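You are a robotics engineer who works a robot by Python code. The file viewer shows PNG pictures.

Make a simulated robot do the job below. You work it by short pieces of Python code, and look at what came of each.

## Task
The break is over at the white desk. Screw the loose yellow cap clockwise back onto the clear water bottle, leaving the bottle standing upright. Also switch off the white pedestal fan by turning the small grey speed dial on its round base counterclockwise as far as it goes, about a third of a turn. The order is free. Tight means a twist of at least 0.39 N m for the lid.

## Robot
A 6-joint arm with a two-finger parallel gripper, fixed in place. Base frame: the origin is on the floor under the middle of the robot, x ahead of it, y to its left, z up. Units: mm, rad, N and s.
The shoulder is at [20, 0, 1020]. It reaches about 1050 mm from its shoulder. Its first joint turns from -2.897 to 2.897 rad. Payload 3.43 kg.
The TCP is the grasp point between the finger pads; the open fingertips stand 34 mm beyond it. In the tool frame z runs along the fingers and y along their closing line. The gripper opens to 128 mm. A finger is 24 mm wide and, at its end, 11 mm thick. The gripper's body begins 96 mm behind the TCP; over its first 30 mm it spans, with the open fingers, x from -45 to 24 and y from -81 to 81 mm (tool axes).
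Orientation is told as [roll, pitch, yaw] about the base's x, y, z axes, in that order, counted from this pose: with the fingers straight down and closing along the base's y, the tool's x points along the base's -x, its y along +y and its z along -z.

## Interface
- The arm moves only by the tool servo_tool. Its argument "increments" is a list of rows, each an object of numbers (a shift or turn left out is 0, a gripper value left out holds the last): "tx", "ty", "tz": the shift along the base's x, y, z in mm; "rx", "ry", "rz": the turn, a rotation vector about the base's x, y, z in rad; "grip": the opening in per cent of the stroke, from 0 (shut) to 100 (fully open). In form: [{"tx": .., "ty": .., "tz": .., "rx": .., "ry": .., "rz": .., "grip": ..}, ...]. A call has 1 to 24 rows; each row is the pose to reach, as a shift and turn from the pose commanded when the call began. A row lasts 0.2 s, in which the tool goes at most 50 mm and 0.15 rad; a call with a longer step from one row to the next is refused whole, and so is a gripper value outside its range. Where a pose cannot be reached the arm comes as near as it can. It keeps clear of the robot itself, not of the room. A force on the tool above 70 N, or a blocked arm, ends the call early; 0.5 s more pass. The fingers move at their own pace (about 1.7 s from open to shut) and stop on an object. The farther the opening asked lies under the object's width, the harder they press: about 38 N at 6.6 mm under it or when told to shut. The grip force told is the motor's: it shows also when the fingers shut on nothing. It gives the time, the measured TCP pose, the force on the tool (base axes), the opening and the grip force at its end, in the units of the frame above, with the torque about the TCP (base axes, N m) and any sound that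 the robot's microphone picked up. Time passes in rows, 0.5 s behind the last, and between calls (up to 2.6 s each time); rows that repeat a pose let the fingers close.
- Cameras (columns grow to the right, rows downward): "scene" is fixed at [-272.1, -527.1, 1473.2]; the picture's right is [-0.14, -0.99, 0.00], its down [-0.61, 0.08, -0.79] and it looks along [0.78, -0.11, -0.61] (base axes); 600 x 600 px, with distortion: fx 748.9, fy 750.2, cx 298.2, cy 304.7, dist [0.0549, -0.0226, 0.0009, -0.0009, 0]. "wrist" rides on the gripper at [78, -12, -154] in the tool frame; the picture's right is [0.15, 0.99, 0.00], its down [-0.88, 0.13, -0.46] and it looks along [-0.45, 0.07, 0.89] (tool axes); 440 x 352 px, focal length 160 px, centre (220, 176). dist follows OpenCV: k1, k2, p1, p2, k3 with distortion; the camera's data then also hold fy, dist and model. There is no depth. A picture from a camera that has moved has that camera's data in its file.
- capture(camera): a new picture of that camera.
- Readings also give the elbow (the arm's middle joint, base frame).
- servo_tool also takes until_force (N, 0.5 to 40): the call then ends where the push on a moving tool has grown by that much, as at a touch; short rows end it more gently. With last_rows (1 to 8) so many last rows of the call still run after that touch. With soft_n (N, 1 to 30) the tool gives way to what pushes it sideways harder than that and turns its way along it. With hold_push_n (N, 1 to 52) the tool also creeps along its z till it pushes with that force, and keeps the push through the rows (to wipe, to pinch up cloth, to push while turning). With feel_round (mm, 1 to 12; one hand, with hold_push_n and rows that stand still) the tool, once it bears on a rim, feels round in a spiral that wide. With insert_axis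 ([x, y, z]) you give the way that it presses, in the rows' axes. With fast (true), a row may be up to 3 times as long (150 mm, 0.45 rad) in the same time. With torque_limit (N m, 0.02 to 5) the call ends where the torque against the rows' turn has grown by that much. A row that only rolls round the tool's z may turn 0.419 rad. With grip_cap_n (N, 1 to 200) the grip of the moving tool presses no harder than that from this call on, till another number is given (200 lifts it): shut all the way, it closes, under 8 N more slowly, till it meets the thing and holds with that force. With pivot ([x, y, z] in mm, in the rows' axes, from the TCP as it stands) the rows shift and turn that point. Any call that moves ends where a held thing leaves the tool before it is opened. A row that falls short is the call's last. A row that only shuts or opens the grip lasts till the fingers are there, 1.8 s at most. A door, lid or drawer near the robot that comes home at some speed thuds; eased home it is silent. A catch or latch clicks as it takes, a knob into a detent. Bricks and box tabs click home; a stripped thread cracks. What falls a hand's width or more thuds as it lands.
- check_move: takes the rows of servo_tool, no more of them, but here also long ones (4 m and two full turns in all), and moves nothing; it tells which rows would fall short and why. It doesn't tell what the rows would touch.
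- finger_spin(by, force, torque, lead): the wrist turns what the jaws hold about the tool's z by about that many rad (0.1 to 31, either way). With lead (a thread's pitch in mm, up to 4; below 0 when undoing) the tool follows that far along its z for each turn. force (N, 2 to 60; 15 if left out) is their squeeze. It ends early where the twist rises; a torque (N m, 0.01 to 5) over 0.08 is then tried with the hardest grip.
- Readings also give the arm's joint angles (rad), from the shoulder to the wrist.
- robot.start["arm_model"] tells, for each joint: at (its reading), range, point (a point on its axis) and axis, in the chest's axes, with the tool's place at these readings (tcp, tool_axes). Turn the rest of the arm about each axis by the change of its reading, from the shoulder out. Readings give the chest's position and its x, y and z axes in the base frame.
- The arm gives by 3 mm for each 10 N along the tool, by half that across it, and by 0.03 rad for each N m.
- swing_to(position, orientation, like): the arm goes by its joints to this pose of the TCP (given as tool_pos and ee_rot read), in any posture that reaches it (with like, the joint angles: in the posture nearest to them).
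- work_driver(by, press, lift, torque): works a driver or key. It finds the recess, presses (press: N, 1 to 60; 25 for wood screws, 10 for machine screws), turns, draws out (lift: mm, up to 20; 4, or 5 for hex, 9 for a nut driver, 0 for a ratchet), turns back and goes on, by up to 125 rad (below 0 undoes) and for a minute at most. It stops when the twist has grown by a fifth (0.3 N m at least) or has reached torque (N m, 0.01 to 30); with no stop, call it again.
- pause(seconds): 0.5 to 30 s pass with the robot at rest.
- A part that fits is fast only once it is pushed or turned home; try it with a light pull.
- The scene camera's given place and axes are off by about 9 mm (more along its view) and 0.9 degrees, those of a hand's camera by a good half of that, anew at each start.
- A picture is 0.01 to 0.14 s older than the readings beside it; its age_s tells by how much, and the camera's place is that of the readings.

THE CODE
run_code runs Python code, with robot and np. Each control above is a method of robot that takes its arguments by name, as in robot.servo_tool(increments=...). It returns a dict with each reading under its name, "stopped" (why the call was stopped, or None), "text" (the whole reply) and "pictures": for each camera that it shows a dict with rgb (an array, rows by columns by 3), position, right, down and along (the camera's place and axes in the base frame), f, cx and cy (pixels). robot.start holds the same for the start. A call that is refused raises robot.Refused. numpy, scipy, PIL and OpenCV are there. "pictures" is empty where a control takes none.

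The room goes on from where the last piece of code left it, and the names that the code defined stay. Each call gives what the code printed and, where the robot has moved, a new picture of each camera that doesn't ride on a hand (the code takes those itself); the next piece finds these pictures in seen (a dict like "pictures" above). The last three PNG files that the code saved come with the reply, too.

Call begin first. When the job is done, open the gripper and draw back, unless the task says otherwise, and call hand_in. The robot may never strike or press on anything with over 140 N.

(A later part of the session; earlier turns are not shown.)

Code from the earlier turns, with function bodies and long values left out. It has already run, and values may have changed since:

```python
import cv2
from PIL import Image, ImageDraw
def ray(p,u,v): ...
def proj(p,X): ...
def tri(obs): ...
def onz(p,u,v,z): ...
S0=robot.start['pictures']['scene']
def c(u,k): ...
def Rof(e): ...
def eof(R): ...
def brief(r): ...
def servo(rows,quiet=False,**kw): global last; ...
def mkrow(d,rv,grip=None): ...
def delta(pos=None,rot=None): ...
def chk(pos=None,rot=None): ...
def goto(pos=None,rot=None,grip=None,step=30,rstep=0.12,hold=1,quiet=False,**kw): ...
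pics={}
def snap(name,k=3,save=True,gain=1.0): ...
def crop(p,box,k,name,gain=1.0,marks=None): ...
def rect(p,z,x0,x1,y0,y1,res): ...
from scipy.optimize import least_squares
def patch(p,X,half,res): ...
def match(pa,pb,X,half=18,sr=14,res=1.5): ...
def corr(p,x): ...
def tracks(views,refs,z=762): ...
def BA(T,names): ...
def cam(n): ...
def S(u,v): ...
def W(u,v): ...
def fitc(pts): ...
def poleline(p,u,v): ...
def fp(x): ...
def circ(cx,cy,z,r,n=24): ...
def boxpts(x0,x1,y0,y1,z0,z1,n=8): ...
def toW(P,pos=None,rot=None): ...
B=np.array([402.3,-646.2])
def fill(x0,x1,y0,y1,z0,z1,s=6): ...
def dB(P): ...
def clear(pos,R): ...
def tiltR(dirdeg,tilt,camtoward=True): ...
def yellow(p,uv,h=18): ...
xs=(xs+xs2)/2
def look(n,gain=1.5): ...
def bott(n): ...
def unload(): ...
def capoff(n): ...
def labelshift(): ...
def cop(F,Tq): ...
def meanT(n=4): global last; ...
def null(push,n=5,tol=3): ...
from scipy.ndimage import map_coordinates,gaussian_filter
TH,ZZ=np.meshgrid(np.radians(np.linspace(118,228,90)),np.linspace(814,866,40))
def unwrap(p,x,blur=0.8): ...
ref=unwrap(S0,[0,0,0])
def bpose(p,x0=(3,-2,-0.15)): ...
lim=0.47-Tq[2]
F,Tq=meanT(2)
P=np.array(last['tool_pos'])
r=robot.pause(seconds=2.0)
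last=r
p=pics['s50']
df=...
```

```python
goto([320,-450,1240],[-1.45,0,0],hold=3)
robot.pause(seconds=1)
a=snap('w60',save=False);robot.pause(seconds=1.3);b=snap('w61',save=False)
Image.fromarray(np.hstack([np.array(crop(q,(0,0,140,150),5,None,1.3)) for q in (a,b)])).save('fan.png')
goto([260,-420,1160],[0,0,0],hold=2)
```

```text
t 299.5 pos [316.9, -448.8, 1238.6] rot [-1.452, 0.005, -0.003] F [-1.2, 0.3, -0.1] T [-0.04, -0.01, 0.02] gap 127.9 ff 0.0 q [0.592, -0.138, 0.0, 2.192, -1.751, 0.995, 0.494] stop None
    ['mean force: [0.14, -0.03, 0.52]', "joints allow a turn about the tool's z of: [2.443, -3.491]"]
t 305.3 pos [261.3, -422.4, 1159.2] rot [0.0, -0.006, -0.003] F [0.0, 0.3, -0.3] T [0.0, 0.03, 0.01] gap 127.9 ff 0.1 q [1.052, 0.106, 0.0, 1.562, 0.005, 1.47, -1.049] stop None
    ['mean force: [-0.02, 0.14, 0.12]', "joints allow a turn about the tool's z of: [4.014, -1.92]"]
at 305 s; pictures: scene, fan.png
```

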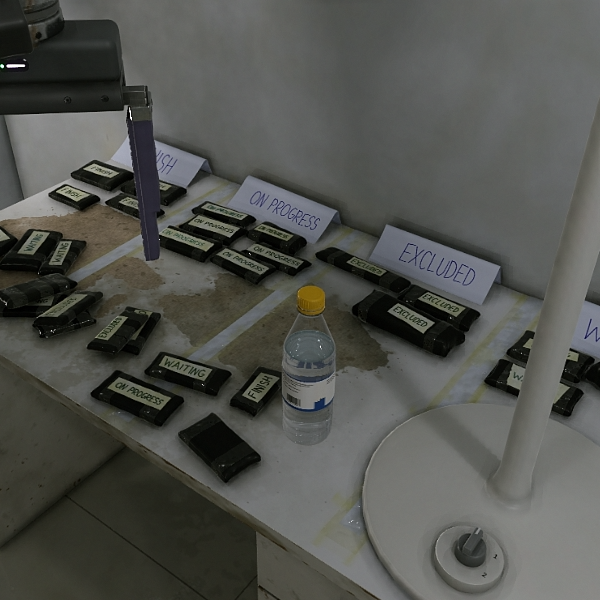

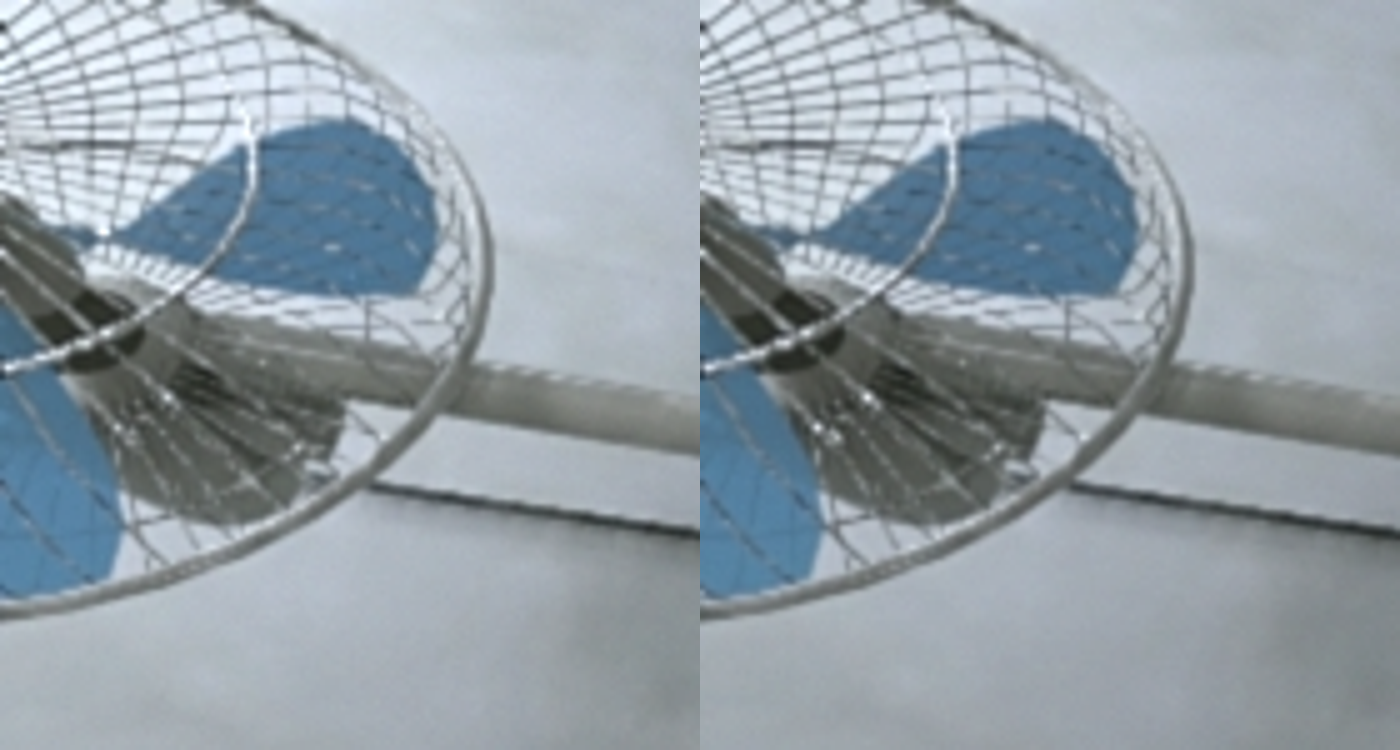

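Request:
hand_in()

```text
Handed in.
```

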